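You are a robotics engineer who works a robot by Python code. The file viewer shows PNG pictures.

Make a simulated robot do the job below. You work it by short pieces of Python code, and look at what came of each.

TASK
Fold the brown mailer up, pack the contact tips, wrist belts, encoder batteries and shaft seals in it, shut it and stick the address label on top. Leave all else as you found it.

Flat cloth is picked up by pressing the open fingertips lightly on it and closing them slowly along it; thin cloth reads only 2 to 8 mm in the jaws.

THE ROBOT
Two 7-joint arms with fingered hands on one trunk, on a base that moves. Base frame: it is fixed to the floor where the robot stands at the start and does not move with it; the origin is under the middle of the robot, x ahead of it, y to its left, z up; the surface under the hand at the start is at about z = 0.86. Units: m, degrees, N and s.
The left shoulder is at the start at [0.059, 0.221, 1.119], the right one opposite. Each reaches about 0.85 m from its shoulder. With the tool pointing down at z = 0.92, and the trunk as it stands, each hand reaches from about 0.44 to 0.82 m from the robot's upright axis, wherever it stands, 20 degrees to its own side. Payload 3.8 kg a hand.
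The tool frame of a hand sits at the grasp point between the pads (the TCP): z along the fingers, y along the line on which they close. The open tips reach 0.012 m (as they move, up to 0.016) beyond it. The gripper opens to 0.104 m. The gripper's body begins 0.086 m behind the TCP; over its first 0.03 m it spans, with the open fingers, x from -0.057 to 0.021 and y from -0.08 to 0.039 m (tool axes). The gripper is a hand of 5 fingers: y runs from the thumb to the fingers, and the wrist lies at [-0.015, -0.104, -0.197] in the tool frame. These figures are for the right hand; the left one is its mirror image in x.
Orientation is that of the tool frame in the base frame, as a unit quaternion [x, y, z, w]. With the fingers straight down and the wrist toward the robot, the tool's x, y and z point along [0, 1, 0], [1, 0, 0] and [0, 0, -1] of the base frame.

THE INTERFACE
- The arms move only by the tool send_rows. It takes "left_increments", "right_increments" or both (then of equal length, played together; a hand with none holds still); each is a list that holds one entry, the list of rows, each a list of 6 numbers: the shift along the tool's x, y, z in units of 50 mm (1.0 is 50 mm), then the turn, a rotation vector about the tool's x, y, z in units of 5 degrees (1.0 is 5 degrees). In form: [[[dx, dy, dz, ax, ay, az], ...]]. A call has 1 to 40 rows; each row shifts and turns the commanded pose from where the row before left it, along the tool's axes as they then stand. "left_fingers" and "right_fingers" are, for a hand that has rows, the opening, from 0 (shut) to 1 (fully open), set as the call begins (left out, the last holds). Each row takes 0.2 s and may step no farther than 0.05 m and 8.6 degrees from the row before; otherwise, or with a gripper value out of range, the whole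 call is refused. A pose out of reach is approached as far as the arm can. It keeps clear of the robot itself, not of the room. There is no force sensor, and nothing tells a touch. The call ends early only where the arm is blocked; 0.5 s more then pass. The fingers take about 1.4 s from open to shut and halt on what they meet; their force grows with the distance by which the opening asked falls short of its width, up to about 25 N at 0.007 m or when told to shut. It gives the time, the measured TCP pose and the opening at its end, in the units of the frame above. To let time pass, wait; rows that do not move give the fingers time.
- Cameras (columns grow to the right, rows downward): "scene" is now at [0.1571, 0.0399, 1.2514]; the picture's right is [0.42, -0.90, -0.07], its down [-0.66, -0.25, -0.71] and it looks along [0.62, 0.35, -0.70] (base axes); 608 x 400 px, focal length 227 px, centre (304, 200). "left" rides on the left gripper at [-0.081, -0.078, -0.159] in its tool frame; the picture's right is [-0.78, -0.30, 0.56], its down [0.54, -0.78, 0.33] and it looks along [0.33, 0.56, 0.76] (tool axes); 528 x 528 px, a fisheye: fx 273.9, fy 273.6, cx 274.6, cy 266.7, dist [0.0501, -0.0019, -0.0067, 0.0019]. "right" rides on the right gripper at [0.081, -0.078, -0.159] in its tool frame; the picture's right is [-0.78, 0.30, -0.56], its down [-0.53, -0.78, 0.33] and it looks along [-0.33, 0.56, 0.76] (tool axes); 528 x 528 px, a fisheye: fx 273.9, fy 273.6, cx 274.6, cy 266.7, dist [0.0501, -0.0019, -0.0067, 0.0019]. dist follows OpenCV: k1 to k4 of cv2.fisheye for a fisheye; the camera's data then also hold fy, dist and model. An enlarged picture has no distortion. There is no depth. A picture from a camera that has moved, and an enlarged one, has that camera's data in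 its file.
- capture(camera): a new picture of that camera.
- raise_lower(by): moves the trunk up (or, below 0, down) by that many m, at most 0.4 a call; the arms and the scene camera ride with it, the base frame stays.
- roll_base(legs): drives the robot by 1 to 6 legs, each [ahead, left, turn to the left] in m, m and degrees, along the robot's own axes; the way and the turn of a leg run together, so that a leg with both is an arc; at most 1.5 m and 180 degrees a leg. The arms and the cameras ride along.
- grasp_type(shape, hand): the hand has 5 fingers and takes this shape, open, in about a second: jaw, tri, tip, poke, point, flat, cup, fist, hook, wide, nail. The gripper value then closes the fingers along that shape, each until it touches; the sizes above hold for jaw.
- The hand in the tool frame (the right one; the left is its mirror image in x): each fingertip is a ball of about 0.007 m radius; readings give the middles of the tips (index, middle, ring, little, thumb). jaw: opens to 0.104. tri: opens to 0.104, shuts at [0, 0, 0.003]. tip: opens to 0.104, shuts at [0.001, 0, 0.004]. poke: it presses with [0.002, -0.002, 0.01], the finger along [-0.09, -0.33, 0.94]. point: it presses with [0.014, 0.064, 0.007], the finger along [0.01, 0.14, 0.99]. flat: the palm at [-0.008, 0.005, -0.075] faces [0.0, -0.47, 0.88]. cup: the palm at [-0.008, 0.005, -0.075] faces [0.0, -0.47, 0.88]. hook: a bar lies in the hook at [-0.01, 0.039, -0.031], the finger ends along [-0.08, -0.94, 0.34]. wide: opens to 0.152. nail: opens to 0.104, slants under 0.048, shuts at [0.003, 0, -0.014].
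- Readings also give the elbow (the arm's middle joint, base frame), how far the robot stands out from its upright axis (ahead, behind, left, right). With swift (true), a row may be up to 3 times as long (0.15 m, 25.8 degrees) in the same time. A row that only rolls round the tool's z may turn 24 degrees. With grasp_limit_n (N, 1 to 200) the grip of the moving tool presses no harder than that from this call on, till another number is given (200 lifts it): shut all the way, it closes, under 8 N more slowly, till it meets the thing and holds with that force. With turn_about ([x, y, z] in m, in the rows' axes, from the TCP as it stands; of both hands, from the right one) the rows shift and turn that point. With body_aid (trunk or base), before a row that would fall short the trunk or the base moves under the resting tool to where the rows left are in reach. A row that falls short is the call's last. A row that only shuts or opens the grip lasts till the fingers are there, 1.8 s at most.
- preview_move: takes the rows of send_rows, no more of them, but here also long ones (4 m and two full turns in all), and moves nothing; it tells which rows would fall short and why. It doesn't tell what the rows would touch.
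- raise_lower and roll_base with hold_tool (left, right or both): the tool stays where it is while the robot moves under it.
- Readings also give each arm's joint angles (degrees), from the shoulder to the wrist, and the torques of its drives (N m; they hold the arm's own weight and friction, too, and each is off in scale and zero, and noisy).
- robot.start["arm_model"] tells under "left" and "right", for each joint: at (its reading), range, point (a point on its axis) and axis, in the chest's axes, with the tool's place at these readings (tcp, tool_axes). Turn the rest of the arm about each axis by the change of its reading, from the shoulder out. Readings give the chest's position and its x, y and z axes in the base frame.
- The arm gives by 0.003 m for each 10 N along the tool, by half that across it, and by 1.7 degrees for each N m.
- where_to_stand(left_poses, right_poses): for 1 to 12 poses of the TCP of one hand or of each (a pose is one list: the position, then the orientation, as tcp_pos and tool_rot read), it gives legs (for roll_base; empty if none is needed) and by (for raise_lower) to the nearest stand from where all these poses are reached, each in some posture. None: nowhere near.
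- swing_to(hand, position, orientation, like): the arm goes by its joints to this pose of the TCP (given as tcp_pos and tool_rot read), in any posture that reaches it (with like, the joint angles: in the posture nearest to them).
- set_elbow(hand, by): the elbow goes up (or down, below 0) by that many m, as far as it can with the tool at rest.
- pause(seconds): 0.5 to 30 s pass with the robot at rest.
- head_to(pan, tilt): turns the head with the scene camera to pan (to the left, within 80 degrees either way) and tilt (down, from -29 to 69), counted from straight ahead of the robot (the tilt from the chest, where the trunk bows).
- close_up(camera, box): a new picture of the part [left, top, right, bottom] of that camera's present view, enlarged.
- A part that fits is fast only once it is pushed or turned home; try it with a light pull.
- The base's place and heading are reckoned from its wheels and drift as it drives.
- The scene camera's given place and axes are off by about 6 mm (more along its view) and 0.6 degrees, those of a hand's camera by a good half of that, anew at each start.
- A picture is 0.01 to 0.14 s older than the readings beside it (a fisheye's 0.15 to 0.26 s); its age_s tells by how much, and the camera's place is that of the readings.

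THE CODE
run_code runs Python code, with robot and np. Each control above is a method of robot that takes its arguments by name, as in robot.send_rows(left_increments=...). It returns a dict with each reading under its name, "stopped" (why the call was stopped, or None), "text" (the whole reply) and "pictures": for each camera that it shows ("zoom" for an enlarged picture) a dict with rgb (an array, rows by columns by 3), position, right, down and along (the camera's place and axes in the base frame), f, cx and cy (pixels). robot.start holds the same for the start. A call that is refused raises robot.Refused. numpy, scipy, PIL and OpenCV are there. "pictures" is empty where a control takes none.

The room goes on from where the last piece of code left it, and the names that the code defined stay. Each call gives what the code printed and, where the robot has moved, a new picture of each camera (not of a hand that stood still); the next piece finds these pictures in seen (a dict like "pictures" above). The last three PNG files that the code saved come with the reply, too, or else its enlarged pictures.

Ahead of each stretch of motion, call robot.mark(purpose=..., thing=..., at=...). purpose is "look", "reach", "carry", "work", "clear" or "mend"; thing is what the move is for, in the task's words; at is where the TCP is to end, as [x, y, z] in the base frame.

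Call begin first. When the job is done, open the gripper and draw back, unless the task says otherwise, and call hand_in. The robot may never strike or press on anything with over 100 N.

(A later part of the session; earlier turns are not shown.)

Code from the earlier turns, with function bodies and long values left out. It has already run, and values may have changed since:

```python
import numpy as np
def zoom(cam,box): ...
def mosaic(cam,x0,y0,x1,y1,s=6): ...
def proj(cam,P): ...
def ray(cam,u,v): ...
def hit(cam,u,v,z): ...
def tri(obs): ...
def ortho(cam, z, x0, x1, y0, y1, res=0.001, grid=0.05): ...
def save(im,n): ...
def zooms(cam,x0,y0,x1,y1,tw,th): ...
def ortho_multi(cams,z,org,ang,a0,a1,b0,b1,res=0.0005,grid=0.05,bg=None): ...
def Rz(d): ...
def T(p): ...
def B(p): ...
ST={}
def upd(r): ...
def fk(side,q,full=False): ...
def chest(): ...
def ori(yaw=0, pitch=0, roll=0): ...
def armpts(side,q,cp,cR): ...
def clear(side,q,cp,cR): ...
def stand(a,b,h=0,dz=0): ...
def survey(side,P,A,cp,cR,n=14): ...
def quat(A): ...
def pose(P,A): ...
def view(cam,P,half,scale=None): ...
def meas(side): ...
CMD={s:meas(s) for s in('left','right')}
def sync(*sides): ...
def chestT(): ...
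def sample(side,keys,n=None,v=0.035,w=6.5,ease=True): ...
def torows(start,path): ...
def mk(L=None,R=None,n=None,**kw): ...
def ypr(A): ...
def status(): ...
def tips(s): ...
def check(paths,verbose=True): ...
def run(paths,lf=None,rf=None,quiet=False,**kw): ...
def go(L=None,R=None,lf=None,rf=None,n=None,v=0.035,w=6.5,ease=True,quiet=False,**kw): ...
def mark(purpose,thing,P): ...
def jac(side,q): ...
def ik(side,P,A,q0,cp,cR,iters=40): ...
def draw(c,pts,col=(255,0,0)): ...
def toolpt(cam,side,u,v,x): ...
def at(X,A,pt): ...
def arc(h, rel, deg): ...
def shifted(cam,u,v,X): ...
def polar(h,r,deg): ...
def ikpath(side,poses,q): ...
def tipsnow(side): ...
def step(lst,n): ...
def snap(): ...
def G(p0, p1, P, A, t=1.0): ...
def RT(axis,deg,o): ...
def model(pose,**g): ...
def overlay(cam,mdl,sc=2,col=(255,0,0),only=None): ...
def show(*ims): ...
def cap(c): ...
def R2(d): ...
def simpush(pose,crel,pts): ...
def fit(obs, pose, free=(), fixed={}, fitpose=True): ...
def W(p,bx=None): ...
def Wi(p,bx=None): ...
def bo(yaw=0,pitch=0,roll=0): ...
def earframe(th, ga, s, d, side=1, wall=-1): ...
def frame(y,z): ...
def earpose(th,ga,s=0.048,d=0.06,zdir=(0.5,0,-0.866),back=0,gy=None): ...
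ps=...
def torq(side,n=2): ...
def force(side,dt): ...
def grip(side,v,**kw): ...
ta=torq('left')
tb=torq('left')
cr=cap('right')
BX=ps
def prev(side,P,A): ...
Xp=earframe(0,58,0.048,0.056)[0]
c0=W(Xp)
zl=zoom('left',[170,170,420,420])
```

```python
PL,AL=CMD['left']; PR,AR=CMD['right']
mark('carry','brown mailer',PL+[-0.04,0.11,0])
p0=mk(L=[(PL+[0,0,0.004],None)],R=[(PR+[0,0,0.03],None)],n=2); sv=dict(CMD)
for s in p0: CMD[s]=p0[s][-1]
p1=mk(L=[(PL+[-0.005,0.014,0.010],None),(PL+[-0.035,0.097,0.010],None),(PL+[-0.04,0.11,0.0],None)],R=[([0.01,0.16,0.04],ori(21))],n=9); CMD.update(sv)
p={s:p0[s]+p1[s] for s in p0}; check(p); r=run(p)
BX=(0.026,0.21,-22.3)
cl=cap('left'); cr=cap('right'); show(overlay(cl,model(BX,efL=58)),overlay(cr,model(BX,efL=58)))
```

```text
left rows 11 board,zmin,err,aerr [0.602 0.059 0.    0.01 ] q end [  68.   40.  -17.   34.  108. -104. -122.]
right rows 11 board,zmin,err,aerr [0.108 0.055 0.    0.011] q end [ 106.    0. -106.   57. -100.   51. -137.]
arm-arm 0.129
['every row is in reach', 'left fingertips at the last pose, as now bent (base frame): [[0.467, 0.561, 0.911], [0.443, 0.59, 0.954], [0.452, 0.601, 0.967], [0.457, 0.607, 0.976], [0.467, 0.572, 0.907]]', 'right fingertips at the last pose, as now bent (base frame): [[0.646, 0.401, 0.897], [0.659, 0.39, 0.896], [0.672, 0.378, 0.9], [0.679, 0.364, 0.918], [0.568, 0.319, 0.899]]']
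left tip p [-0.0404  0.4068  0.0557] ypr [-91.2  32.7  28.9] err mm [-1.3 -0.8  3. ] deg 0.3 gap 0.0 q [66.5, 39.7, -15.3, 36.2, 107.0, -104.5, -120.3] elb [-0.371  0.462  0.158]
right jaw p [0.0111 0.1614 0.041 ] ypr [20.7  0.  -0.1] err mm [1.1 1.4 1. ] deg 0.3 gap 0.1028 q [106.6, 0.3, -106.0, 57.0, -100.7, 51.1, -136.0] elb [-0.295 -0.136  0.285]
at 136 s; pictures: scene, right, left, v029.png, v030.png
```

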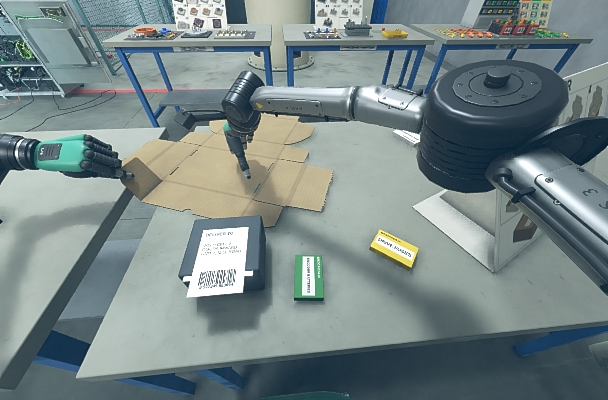

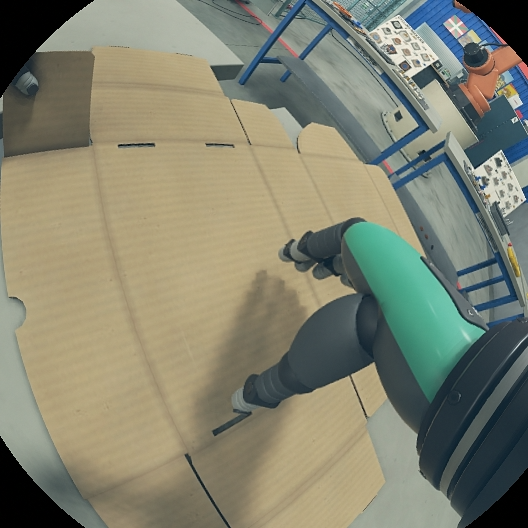

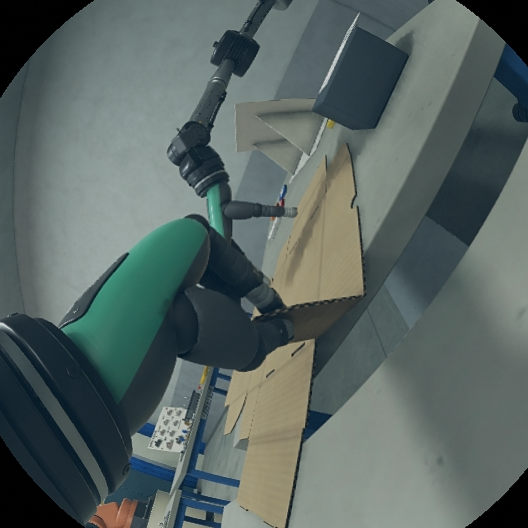

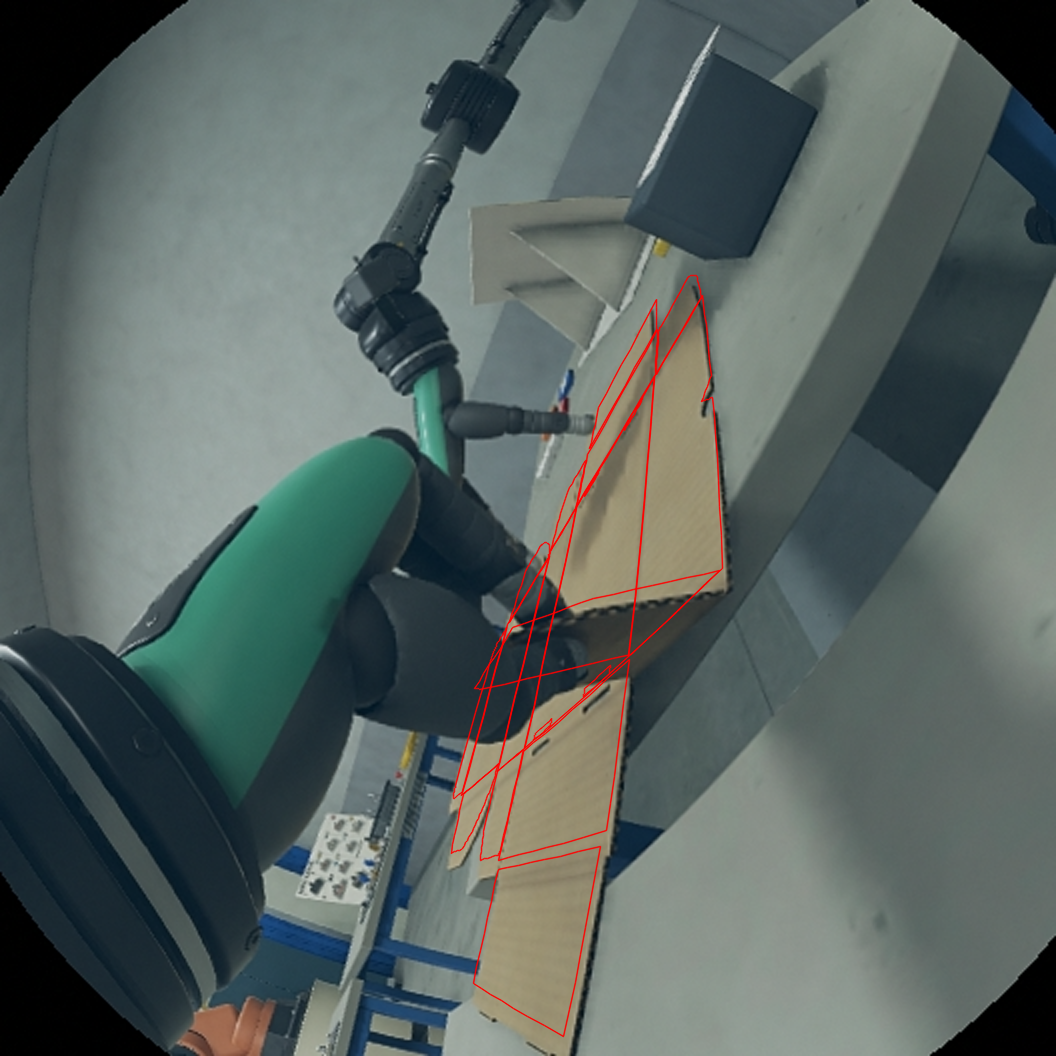

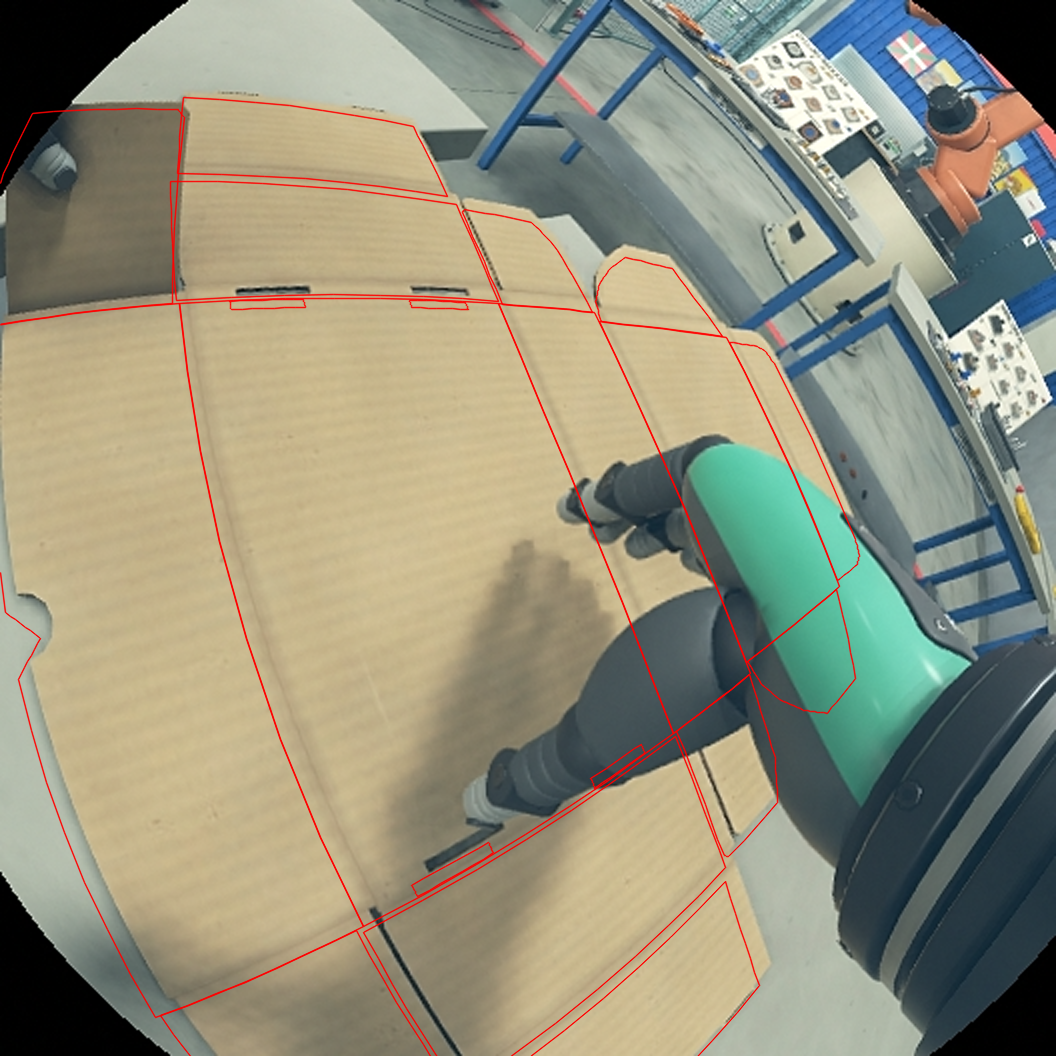

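```python
BX,g=fit([(cr,'slotL0',0,237/2,294/2),(cr,'slotL1',1,467/2,295/2),(cr,'f',5,31/2,667/2),(cr,'f',3,19/2,595/2),(cr,'efR',0,374/2,910/2),(cr,'slotR0',0,428/2,864/2),(cr,'efL',2,185/2,110/2),(cl,'f',2,727/2,590/2)],BX,{'efL':60})
m_=model(BX,efL=0); print(m_['efL'][:,:2])
zl=zoom('left',[250,250,500,500]); show(overlay(zl,model(BX,**g)))
print('neighbour',T(hit(cl,700/2,775/2,0.86)),T(hit(cl,620/2,868/2,0.86)),T(hit(cl,930/2,497/2,0.86)))
for d in ([0,-0.015],[-0.01,-0.018],[-0.02,-0.02]):
    lg=simpush(BX,Xp[:2],np.array([W(Xp)[:2]+d])); m_=model(lg[-1][0]); print(d,lg[-1][0],'root',m_['efL'][0,:2],'tip',m_['efL'][3,:2],'f',m_['f'][[2,6],:2].ravel(),'efR',m_['efR'][[3,4],:2].ravel())
```

```text
pose [  0.0343   0.2153 -20.9434] {'efL': 74.1} res mm [2.  0.8 1.4 0.7 2.  2.2 0.8 4.8]
[[-0.0028  0.3644]
 [ 0.0247  0.4363]
 [ 0.0229  0.4402]
 [-0.0294  0.4602]
 [-0.0495  0.4412]
 [-0.0729  0.3912]]
neighbour [-0.0355  0.4517  0.    ] [0.0218 0.4562 0.    ] [-0.1444  0.457   0.    ]
[0, -0.015] [  0.039   0.202 -19.637] root [-0.0015  0.3502] tip [-0.0302  0.4454] f [-0.0738  0.376  -0.1585  0.1387] efR [-0.1687  0.0574 -0.1716  0.085 ]
[-0.01, -0.018] [  0.034   0.201 -18.082] root [-0.0105  0.3481] tip [-0.0418  0.4425] f [-0.0835  0.3719 -0.1617  0.1323] efR [-0.1697  0.0508 -0.1733  0.0783]
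[-0.02, -0.02] [  0.027   0.2   -17.047] root [-0.0202  0.3463] tip [-0.0532  0.44  ] f [-0.0935  0.3687 -0.1674  0.1278] efR [-0.1739  0.0461 -0.1781  0.0736]
at 136 s; pictures: v031.png
```

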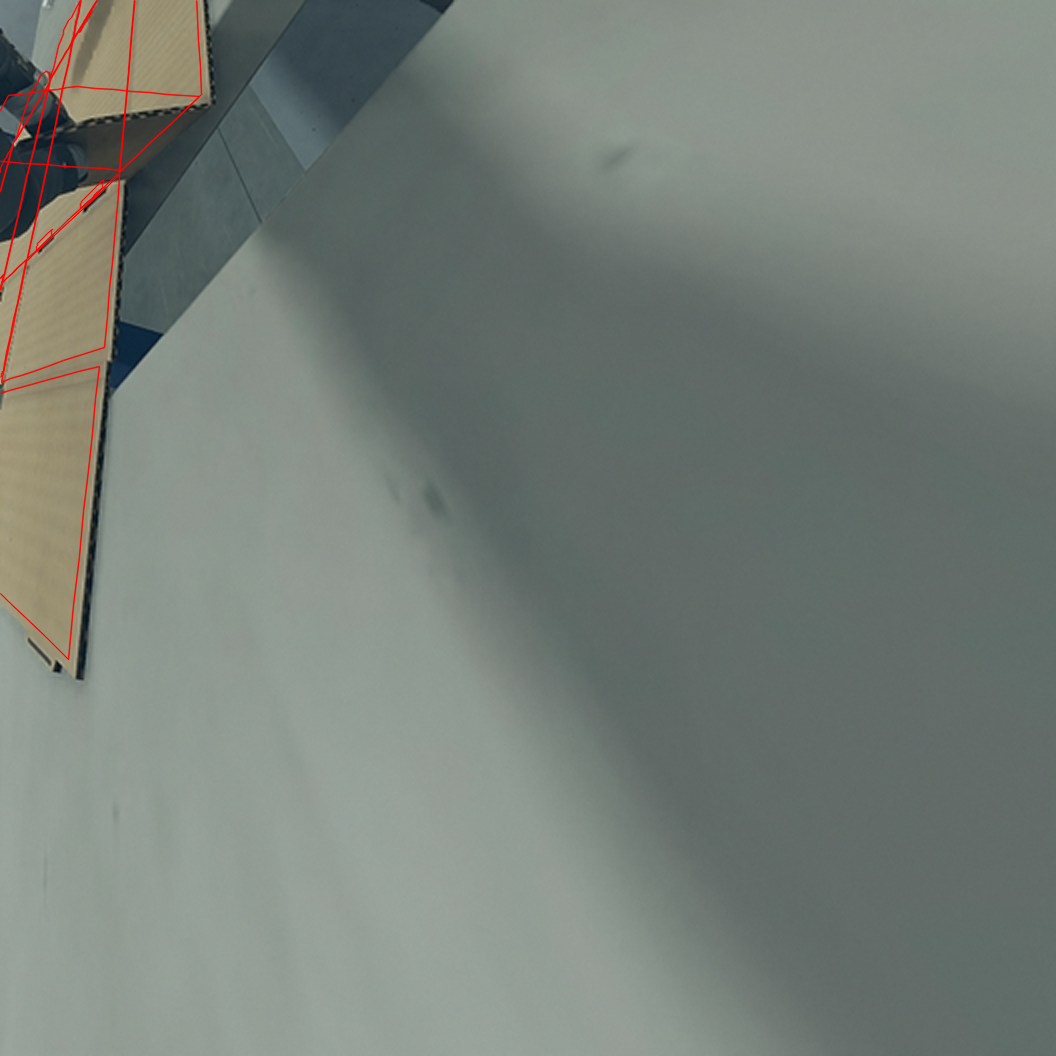

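```python
status()
c=cap('scene'); 
print(BX, Xp)
```

```text
left tip p [-0.0404  0.4068  0.0557] ypr [-91.2  32.7  28.9] err mm [-1.3 -0.8  3. ] deg 0.3 gap 0.0 q [66.5, 39.7, -15.3, 36.2, 107.0, -104.5, -120.3] elb [-0.371  0.462  0.158]
right jaw p [0.0111 0.1614 0.041 ] ypr [20.7  0.  -0.1] err mm [1.1 1.4 1. ] deg 0.3 gap 0.1028 q [106.6, 0.3, -106.0, 57.0, -100.7, 51.1, -136.0] elb [-0.295 -0.136  0.285]
(np.float64(0.03430069813928485), np.float64(0.21529763206354618), np.float64(-20.94344226310606)) [-0.133   0.1569  0.0497]
at 136 s; pictures: none, as the robot has not moved
```

```python
cs=cap('scene'); cl=cap('left'); cr=cap('right')
m=model(BX,efL=55)
show(overlay(cs,m),overlay(cl,m),overlay(cr,m))
```

```text
at 136 s; pictures: v032.png, v033.png, v034.png
```

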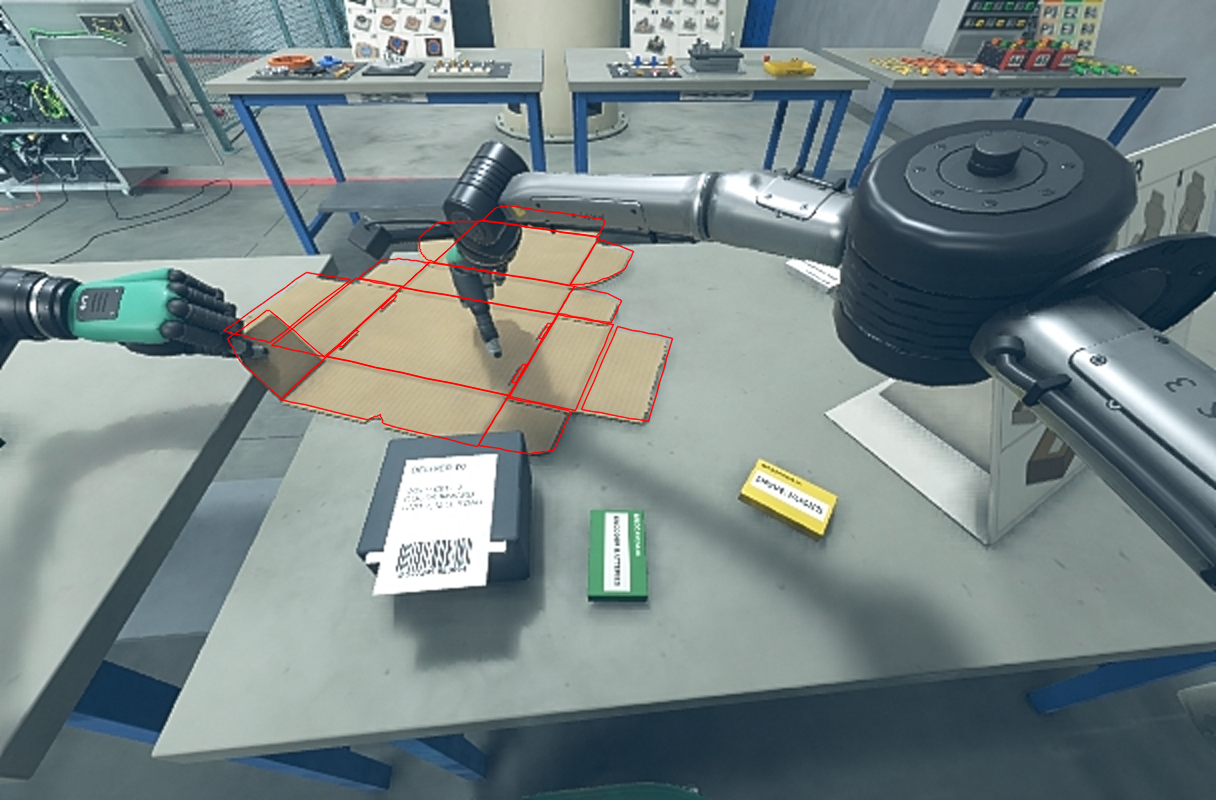

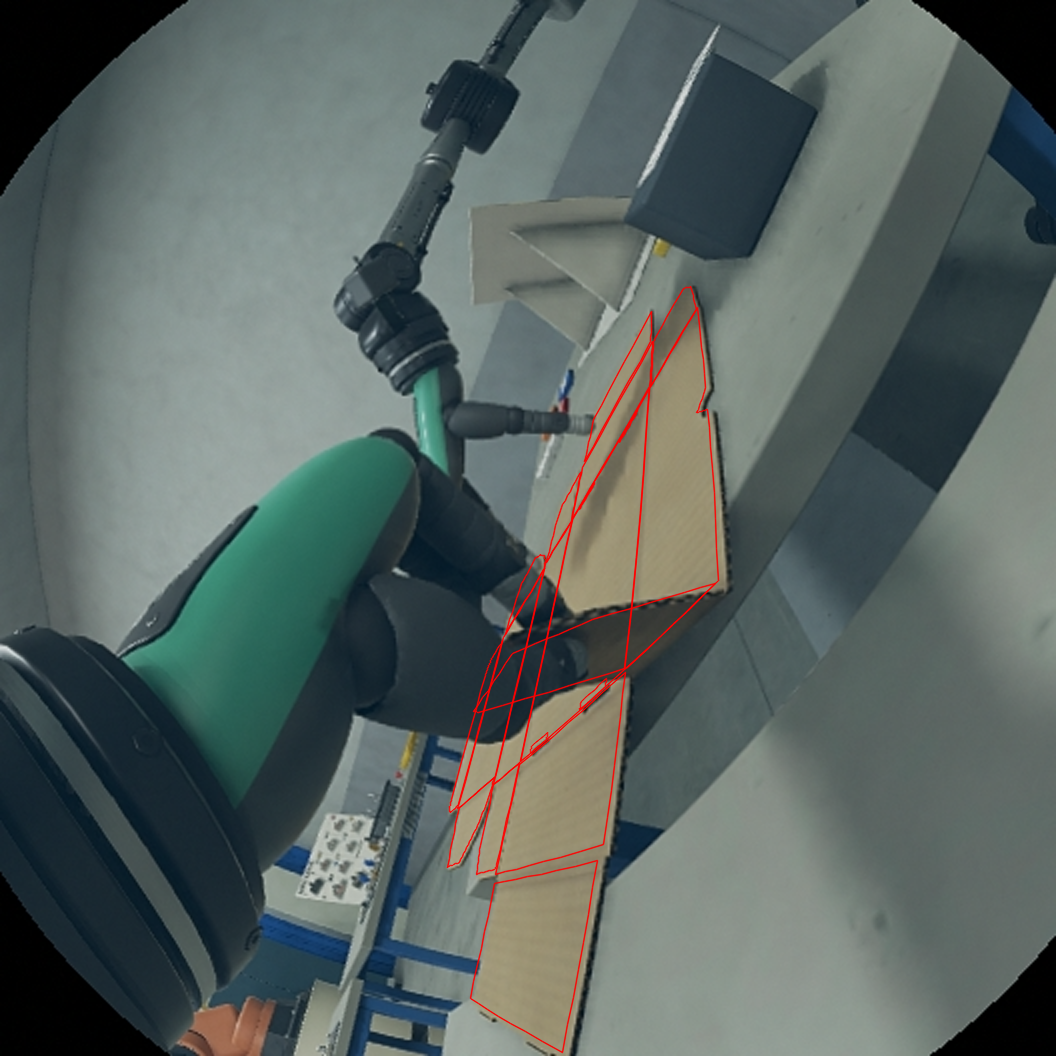

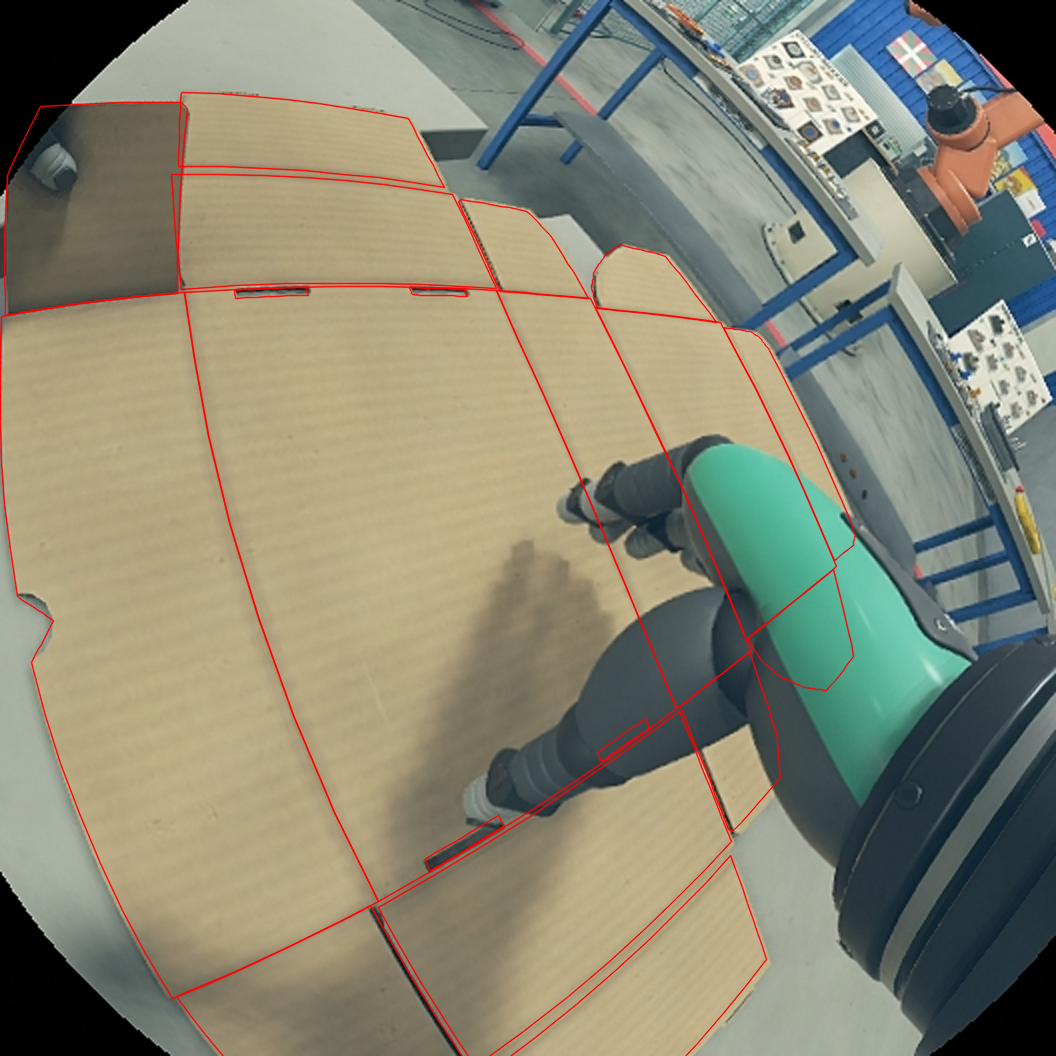

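```python
c0=W(Xp)[:2]; print(c0, simpush(BX,Xp[:2],[c0+[-0.01,-0.018]]))
print(np.round(ST['left_fingertips'],3)); print(np.round(ST['right_fingertips'],3))
print(CMD['left'][0], ypr(CMD['left'][1]))
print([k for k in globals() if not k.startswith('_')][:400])
```

```text
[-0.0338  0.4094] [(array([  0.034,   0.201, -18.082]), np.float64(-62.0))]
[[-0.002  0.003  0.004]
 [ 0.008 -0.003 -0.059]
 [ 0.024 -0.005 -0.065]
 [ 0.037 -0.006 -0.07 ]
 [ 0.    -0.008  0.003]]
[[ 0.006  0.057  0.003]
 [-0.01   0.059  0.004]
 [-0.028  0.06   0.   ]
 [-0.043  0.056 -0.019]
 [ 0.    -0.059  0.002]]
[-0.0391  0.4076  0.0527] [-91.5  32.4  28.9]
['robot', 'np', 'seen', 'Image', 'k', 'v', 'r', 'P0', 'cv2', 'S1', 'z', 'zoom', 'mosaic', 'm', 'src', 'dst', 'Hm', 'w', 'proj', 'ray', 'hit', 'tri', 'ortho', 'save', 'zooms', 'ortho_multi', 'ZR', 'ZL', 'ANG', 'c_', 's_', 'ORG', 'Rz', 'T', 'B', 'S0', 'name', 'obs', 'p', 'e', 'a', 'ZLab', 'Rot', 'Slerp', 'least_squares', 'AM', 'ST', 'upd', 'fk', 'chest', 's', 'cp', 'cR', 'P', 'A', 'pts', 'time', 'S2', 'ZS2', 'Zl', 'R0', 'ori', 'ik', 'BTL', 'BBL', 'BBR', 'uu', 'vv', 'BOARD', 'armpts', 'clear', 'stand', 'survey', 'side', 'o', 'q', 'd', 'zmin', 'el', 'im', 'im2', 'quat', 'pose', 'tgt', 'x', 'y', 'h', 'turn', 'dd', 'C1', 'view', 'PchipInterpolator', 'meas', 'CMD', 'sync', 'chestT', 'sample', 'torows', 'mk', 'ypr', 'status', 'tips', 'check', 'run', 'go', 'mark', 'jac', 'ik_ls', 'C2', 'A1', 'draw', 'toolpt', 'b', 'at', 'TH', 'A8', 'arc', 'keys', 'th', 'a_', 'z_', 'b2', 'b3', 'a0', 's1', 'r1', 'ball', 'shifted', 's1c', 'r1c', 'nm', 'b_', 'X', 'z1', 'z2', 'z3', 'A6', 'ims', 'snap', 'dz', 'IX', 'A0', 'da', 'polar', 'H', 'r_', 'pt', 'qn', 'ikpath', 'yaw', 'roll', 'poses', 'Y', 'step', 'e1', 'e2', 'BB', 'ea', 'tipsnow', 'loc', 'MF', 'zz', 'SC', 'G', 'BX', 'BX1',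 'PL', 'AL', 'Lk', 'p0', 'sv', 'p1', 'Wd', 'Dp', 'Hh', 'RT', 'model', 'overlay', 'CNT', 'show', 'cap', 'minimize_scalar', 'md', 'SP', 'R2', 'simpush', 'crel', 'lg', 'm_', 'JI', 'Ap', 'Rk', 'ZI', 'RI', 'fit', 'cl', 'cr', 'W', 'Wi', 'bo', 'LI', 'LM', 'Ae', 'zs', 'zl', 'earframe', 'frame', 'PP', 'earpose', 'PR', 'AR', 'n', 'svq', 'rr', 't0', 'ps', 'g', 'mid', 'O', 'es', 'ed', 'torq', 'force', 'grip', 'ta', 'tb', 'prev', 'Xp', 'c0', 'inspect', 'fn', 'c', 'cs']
at 136 s; pictures: none, as the robot has not moved
```

```python
BXn=(0.034,0.201,-18.1)
PL,AL=CMD['left']
PLn=PL+[-0.01,-0.018,0]; ALn=Rz(2.8)@AL
PR=W([0.015,-0.02,0],BXn); AR=ori(21,0,0)
p=mk(L=[(PLn,ALn)],R=[(PR+[0,0,0.025],AR)],n=5); check(p)
mark('work','brown mailer: drag the blank so that its front ear lies over the gap',PLn)
run(p,rf=0.6)
BX=BXn
m=model(BX,efL=55)
show(overlay(cap('scene'),m),overlay(cap('left'),m),overlay(cap('right'),m))
```

```text
left rows 5 board,zmin,err,aerr [0.627 0.056 0.    0.001] q end [  55.   42.  -11.   52.  110.  -98. -113.]
right rows 5 board,zmin,err,aerr [0.116 0.06  0.    0.009] q end [ 101.  -11. -103.   34.  -96.   50. -149.]
arm-arm 0.147
['every row is in reach', 'left fingertips at the last pose, as now bent (base frame): [[0.465, 0.541, 0.911], [0.435, 0.57, 0.96], [0.445, 0.579, 0.971], [0.452, 0.586, 0.98], [0.465, 0.551, 0.908]]', 'right fingertips at the last pose, as now bent (base frame): [[0.669, 0.429, 0.882], [0.682, 0.418, 0.881], [0.694, 0.406, 0.885], [0.702, 0.393, 0.904], [0.589, 0.344, 0.883]]']
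left tip p [-0.0496  0.3914  0.0553] ypr [-88.6  32.5  29.1] err mm [-0.5  1.8  2.6] deg 0.2 gap 0.0 q [55.6, 43.5, -13.1, 53.0, 112.7, -96.9, -113.0] elb [-0.405  0.478  0.13 ]
right jaw p [0.0424 0.1778 0.0256] ypr [20.8 -0.   0. ] err mm [0.4 0.4 0.6] deg 0.2 gap 0.0627 q [99.9, -10.7, -100.5, 34.5, -99.3, 50.9, -149.5] elb [-0.305 -0.08   0.253]
at 138 s; pictures: scene, right, left, v035.png, v036.png, v037.png
```

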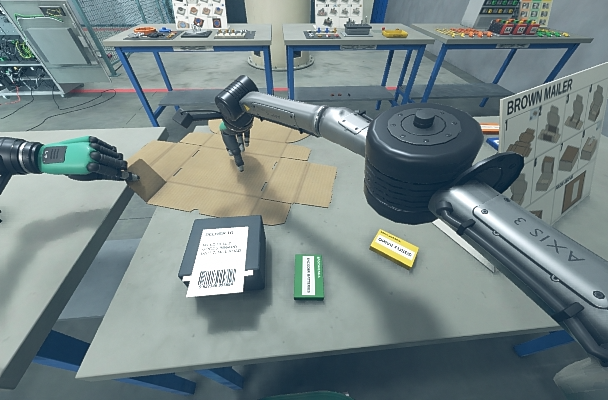

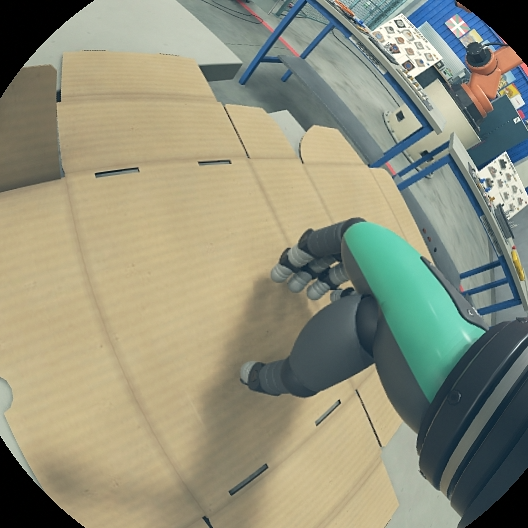

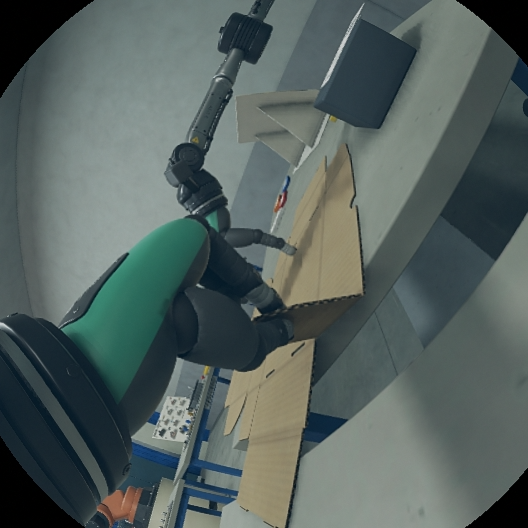

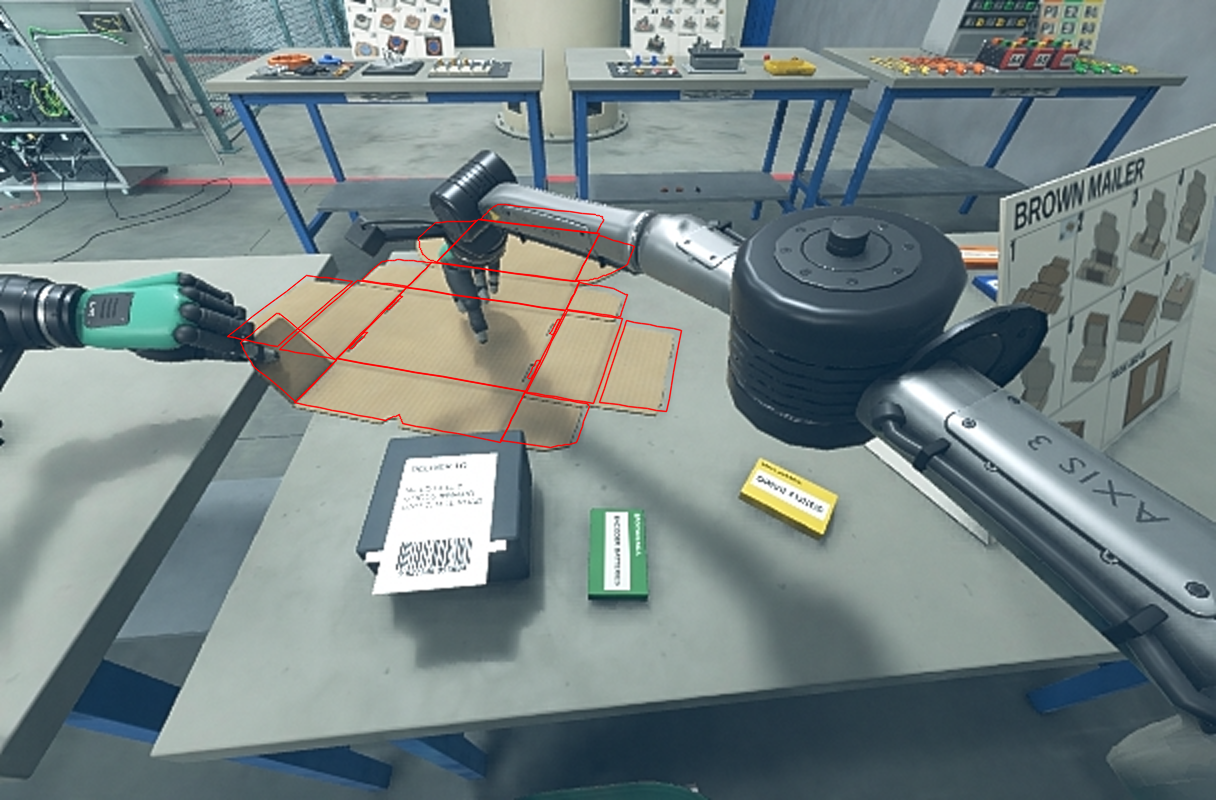

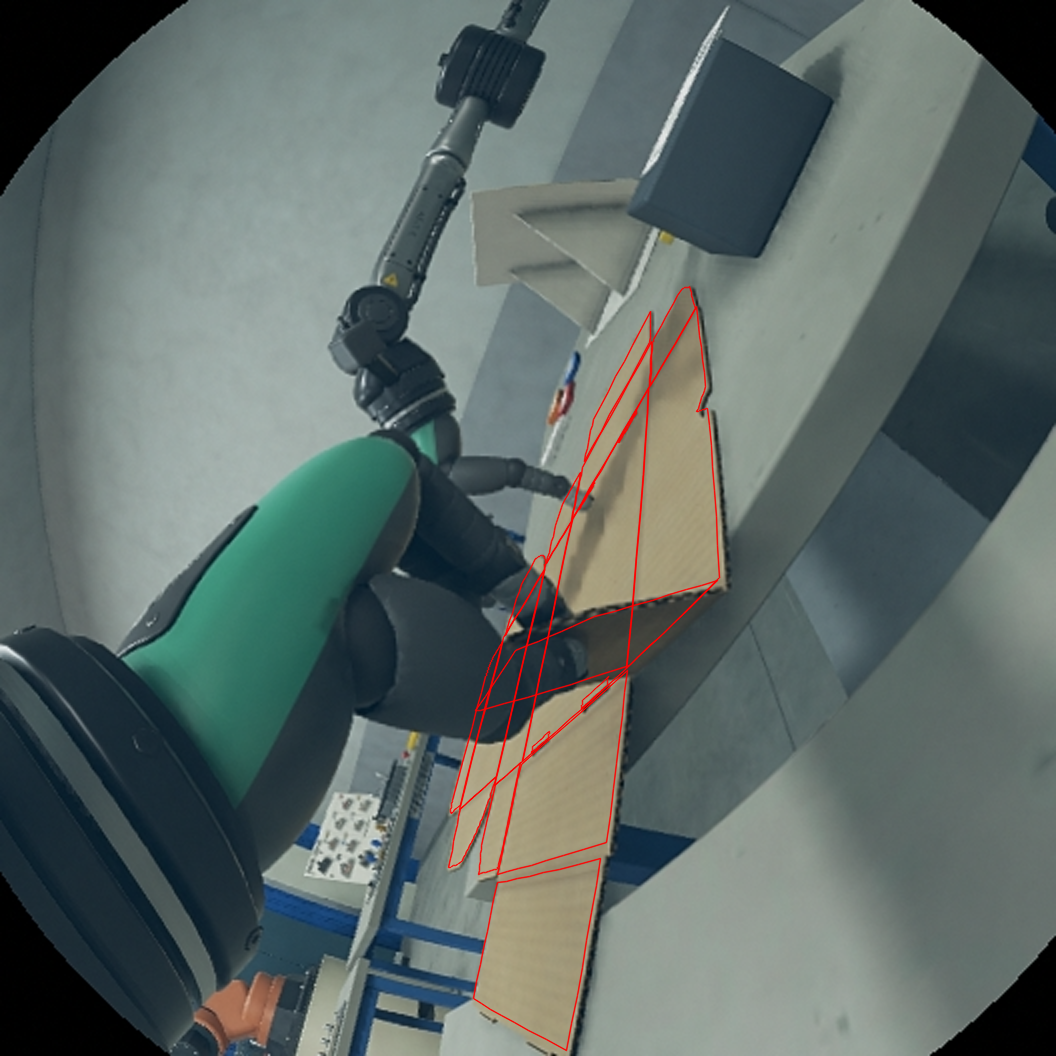

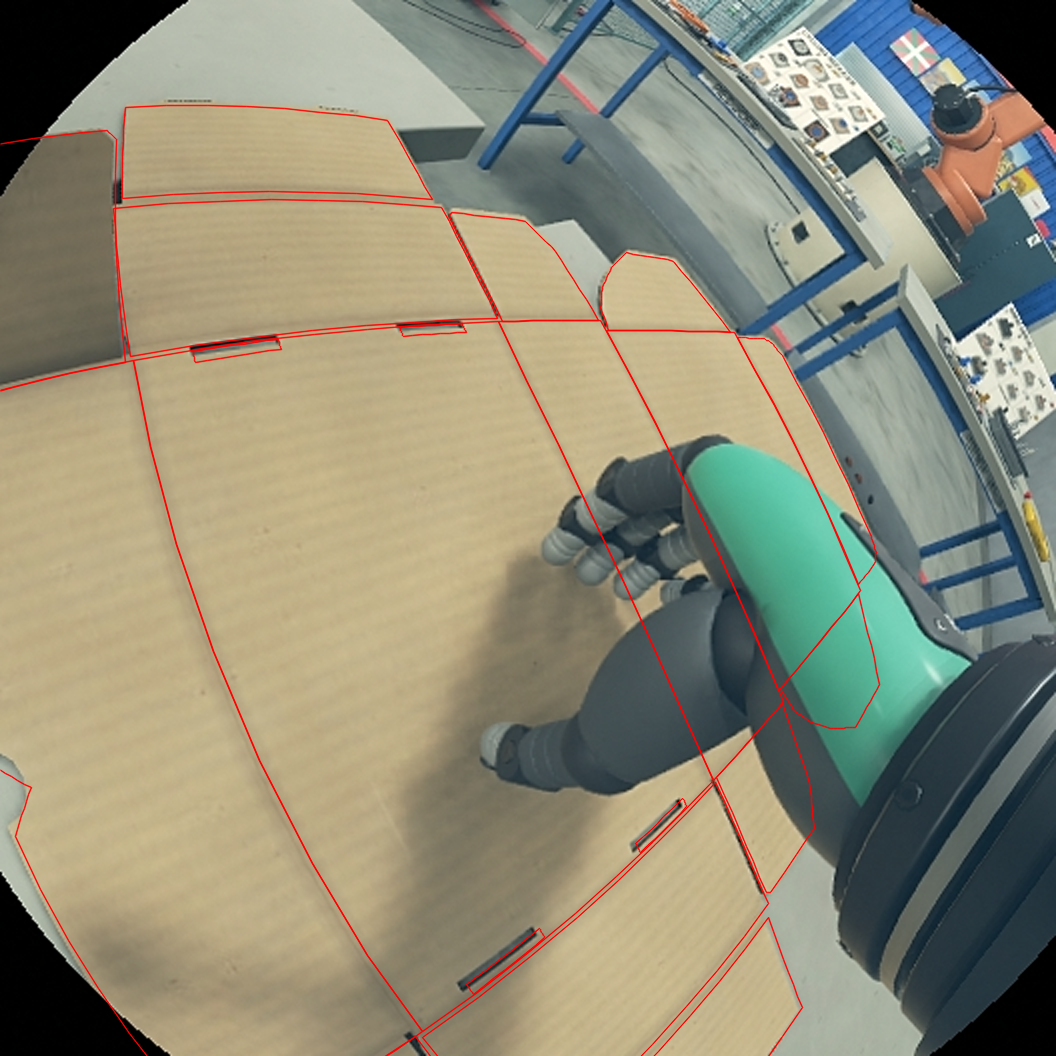

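```python
BX=(0.033,0.2025,-18.2)
PRp=PR+[0,0,0.009]
mark('work','brown mailer: hold its floor down',PRp)
run(mk(R=[(PRp,AR)],n=3),quiet=True)
grip('left',1.0); status()
print(np.round(ST['left_fingertips'],3)); print(np.round(tips('left'),3)); print(np.round(tips('right'),3))
LX=np.array(ST['left_fingertips'][0])
def earball(th,ga,s,d,side=1,wall=-1,off=0.0085):
    X,n,es,ed=earframe(th,ga,s,d,side,wall); return W(X+off*n)
keys=[]
for ga,yaw,pit,rol,off in((55,-89,18,22,0.022),(35,-90,5,15,0.009),(10,-92,-8,10,0.0085),(-15,-95,-18,8,0.0085),(-36,-98,-24,8,0.0085)):
    keys.append(at(earball(0,ga,0.04,0.05,off=off),ori(yaw,pit,rol),LX))
    P,A=keys[-1]; print(ga,np.round(P+np.array(ST['left_fingertips'])@A.T,3)[[0,1,3,4]].tolist())
p=mk(L=keys); check(p)
m=model(BX,efL=55)
show(overlay(cap('left'),m))
```

```text
left tip p [-0.0513  0.3899  0.0532] ypr [-88.7  32.4  28.9] err mm [-2.2  0.3  0.5] deg 0.1 gap 0.104 q [55.4, 43.3, -13.2, 53.1, 112.5, -96.8, -113.1] elb [-0.403  0.475  0.125]
right jaw p [0.0429 0.1776 0.0139] ypr [20.8  0.3 -0.1] err mm [0.9 0.2 4.9] deg 0.4 gap 0.0628 q [98.8, -10.9, -101.2, 34.3, -100.0, 49.5, -148.9] elb [-0.305 -0.08   0.246]
[[ 0.     0.059  0.003]
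 [ 0.008 -0.004 -0.048]
 [ 0.026 -0.007 -0.055]
 [ 0.036 -0.008 -0.062]
 [-0.    -0.06   0.002]]
[[-0.064  0.338  0.079]
 [-0.064  0.418  0.091]
 [-0.05   0.425  0.103]
 [-0.044  0.43   0.113]
 [-0.036  0.439  0.024]]
[[0.077 0.197 0.01 ]
 [0.083 0.18  0.01 ]
 [0.089 0.166 0.014]
 [0.096 0.151 0.026]
 [0.006 0.164 0.01 ]]
55 [[-0.043, 0.373, 0.056], [-0.048, 0.448, 0.085], [-0.026, 0.456, 0.107], [-0.031, 0.485, 0.022]]
35 [[-0.035, 0.396, 0.038], [-0.039, 0.463, 0.083], [-0.015, 0.468, 0.104], [-0.033, 0.514, 0.029]]
10 [[-0.031, 0.407, 0.019], [-0.032, 0.462, 0.078], [-0.007, 0.463, 0.097], [-0.03, 0.524, 0.035]]
-15 [[-0.031, 0.409, -0.003], [-0.029, 0.453, 0.065], [-0.003, 0.45, 0.083], [-0.026, 0.521, 0.034]]
-36 [[-0.032, 0.404, -0.021], [-0.03, 0.44, 0.051], [-0.004, 0.434, 0.07], [-0.024, 0.511, 0.028]]
left rows 11 board,zmin,err,aerr [0.628 0.039 0.    0.005] q end [ 74.  43. -43.  56.  72. -94. -94.]
arm-arm 0.148
['every row is in reach', 'left fingertips at the last pose, as now bent (base frame): [[0.474, 0.564, 0.841], [0.462, 0.6, 0.912], [0.478, 0.603, 0.922], [0.488, 0.604, 0.931], [0.44, 0.667, 0.889]]']
at 141 s; pictures: scene, right, left, v038.png
```

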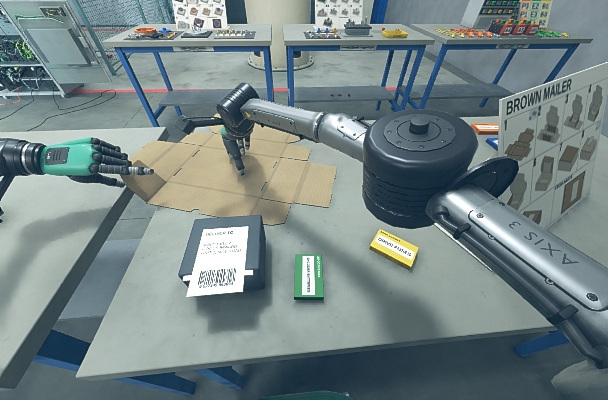

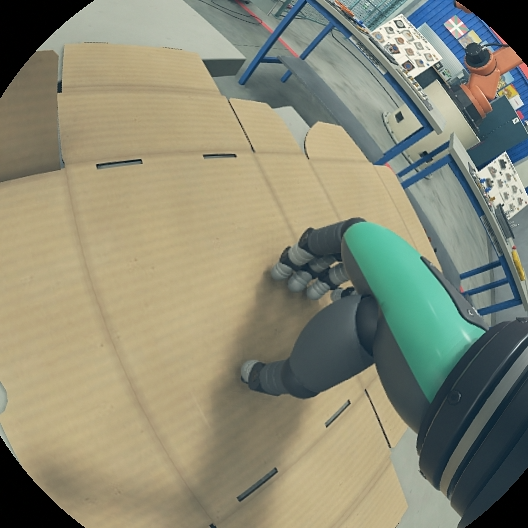

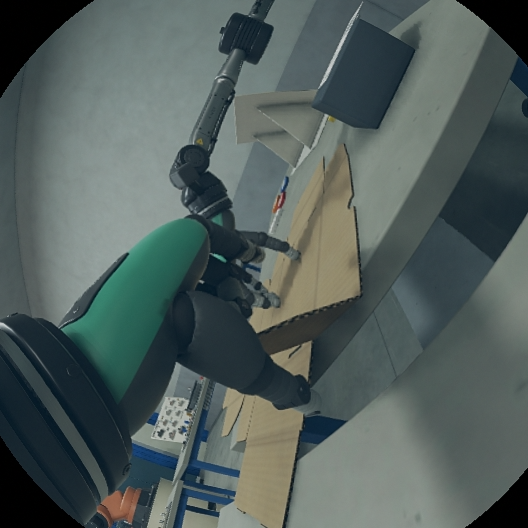

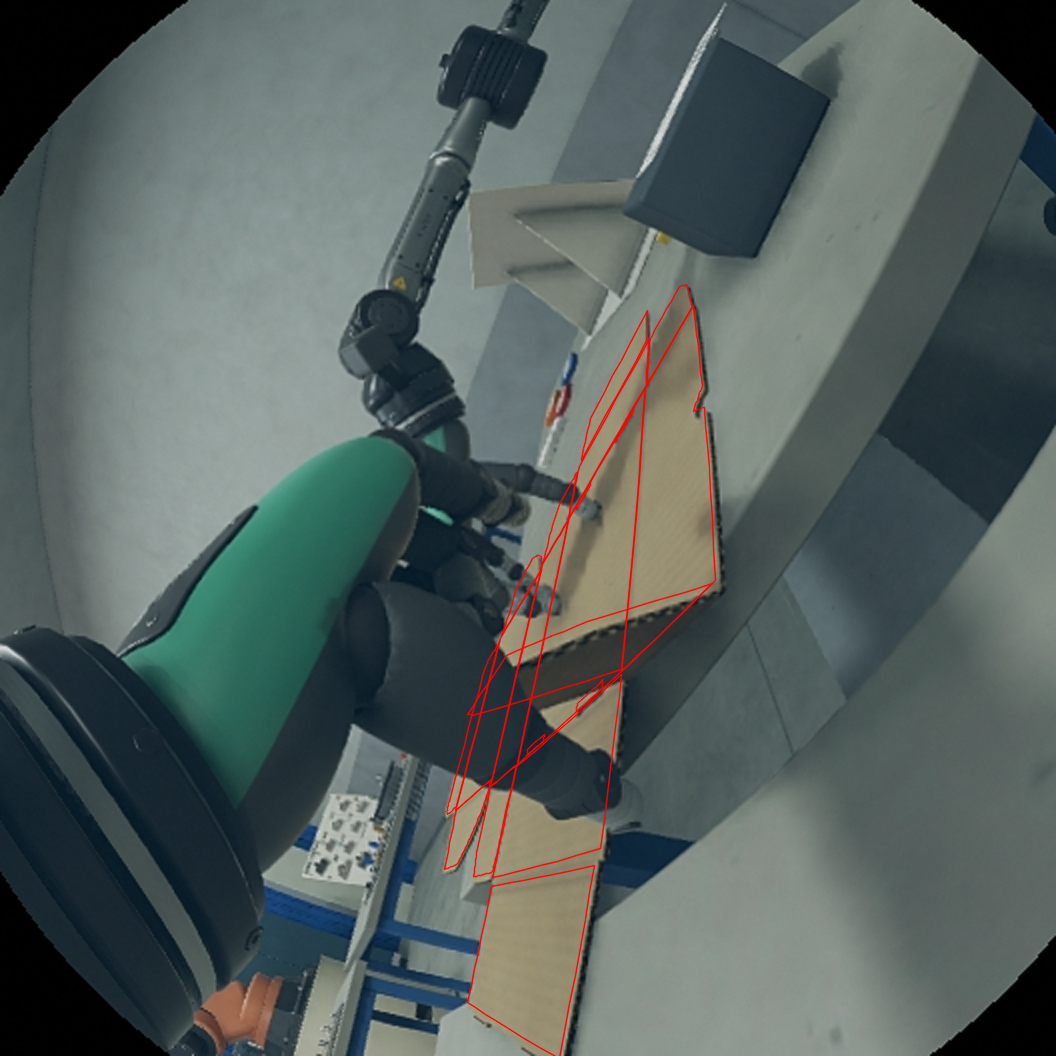

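```python
keys=[]
for ga,yaw,pit,rol,off in((55,-89,13,22,0.022),(35,-90,2,15,0.009),(10,-92,-10,10,0.0085),(-15,-95,-19,8,0.0085),(-38,-98,-25,8,0.0085)):
    keys.append(at(earball(0,ga,0.04,0.05,off=off),ori(yaw,pit,rol),LX))
p=mk(L=keys,n=12)
mark('mend','brown mailer: bend the front-left ear straight again',keys[-1][0])
run(p)
print(np.round(tips('left'),3))
m=model(BX,efL=-38)
show(overlay(cap('scene'),m),overlay(cap('left'),m))
```

```text
left tip p [-0.0299  0.4549  0.006 ] ypr [-98.  -24.8   7.9] err mm [-0.7 -0.1  1.3] deg 0.2 gap 0.0964 q [72.6, 43.0, -41.4, 58.2, 70.1, -95.2, -93.1] elb [-0.366  0.467  0.173]
right jaw p [0.0428 0.1775 0.0139] ypr [20.9  0.4 -0.3] err mm [0.7 0.2 4.9] deg 0.5 gap 0.0618 q [98.8, -10.8, -101.3, 34.5, -100.2, 49.4, -148.6] elb [-0.305 -0.081  0.247]
[[-0.035  0.404 -0.021]
 [-0.031  0.438  0.052]
 [-0.014  0.436  0.061]
 [-0.005  0.432  0.07 ]
 [-0.026  0.51   0.029]]
at 144 s; pictures: scene, left, v039.png, v040.png
```

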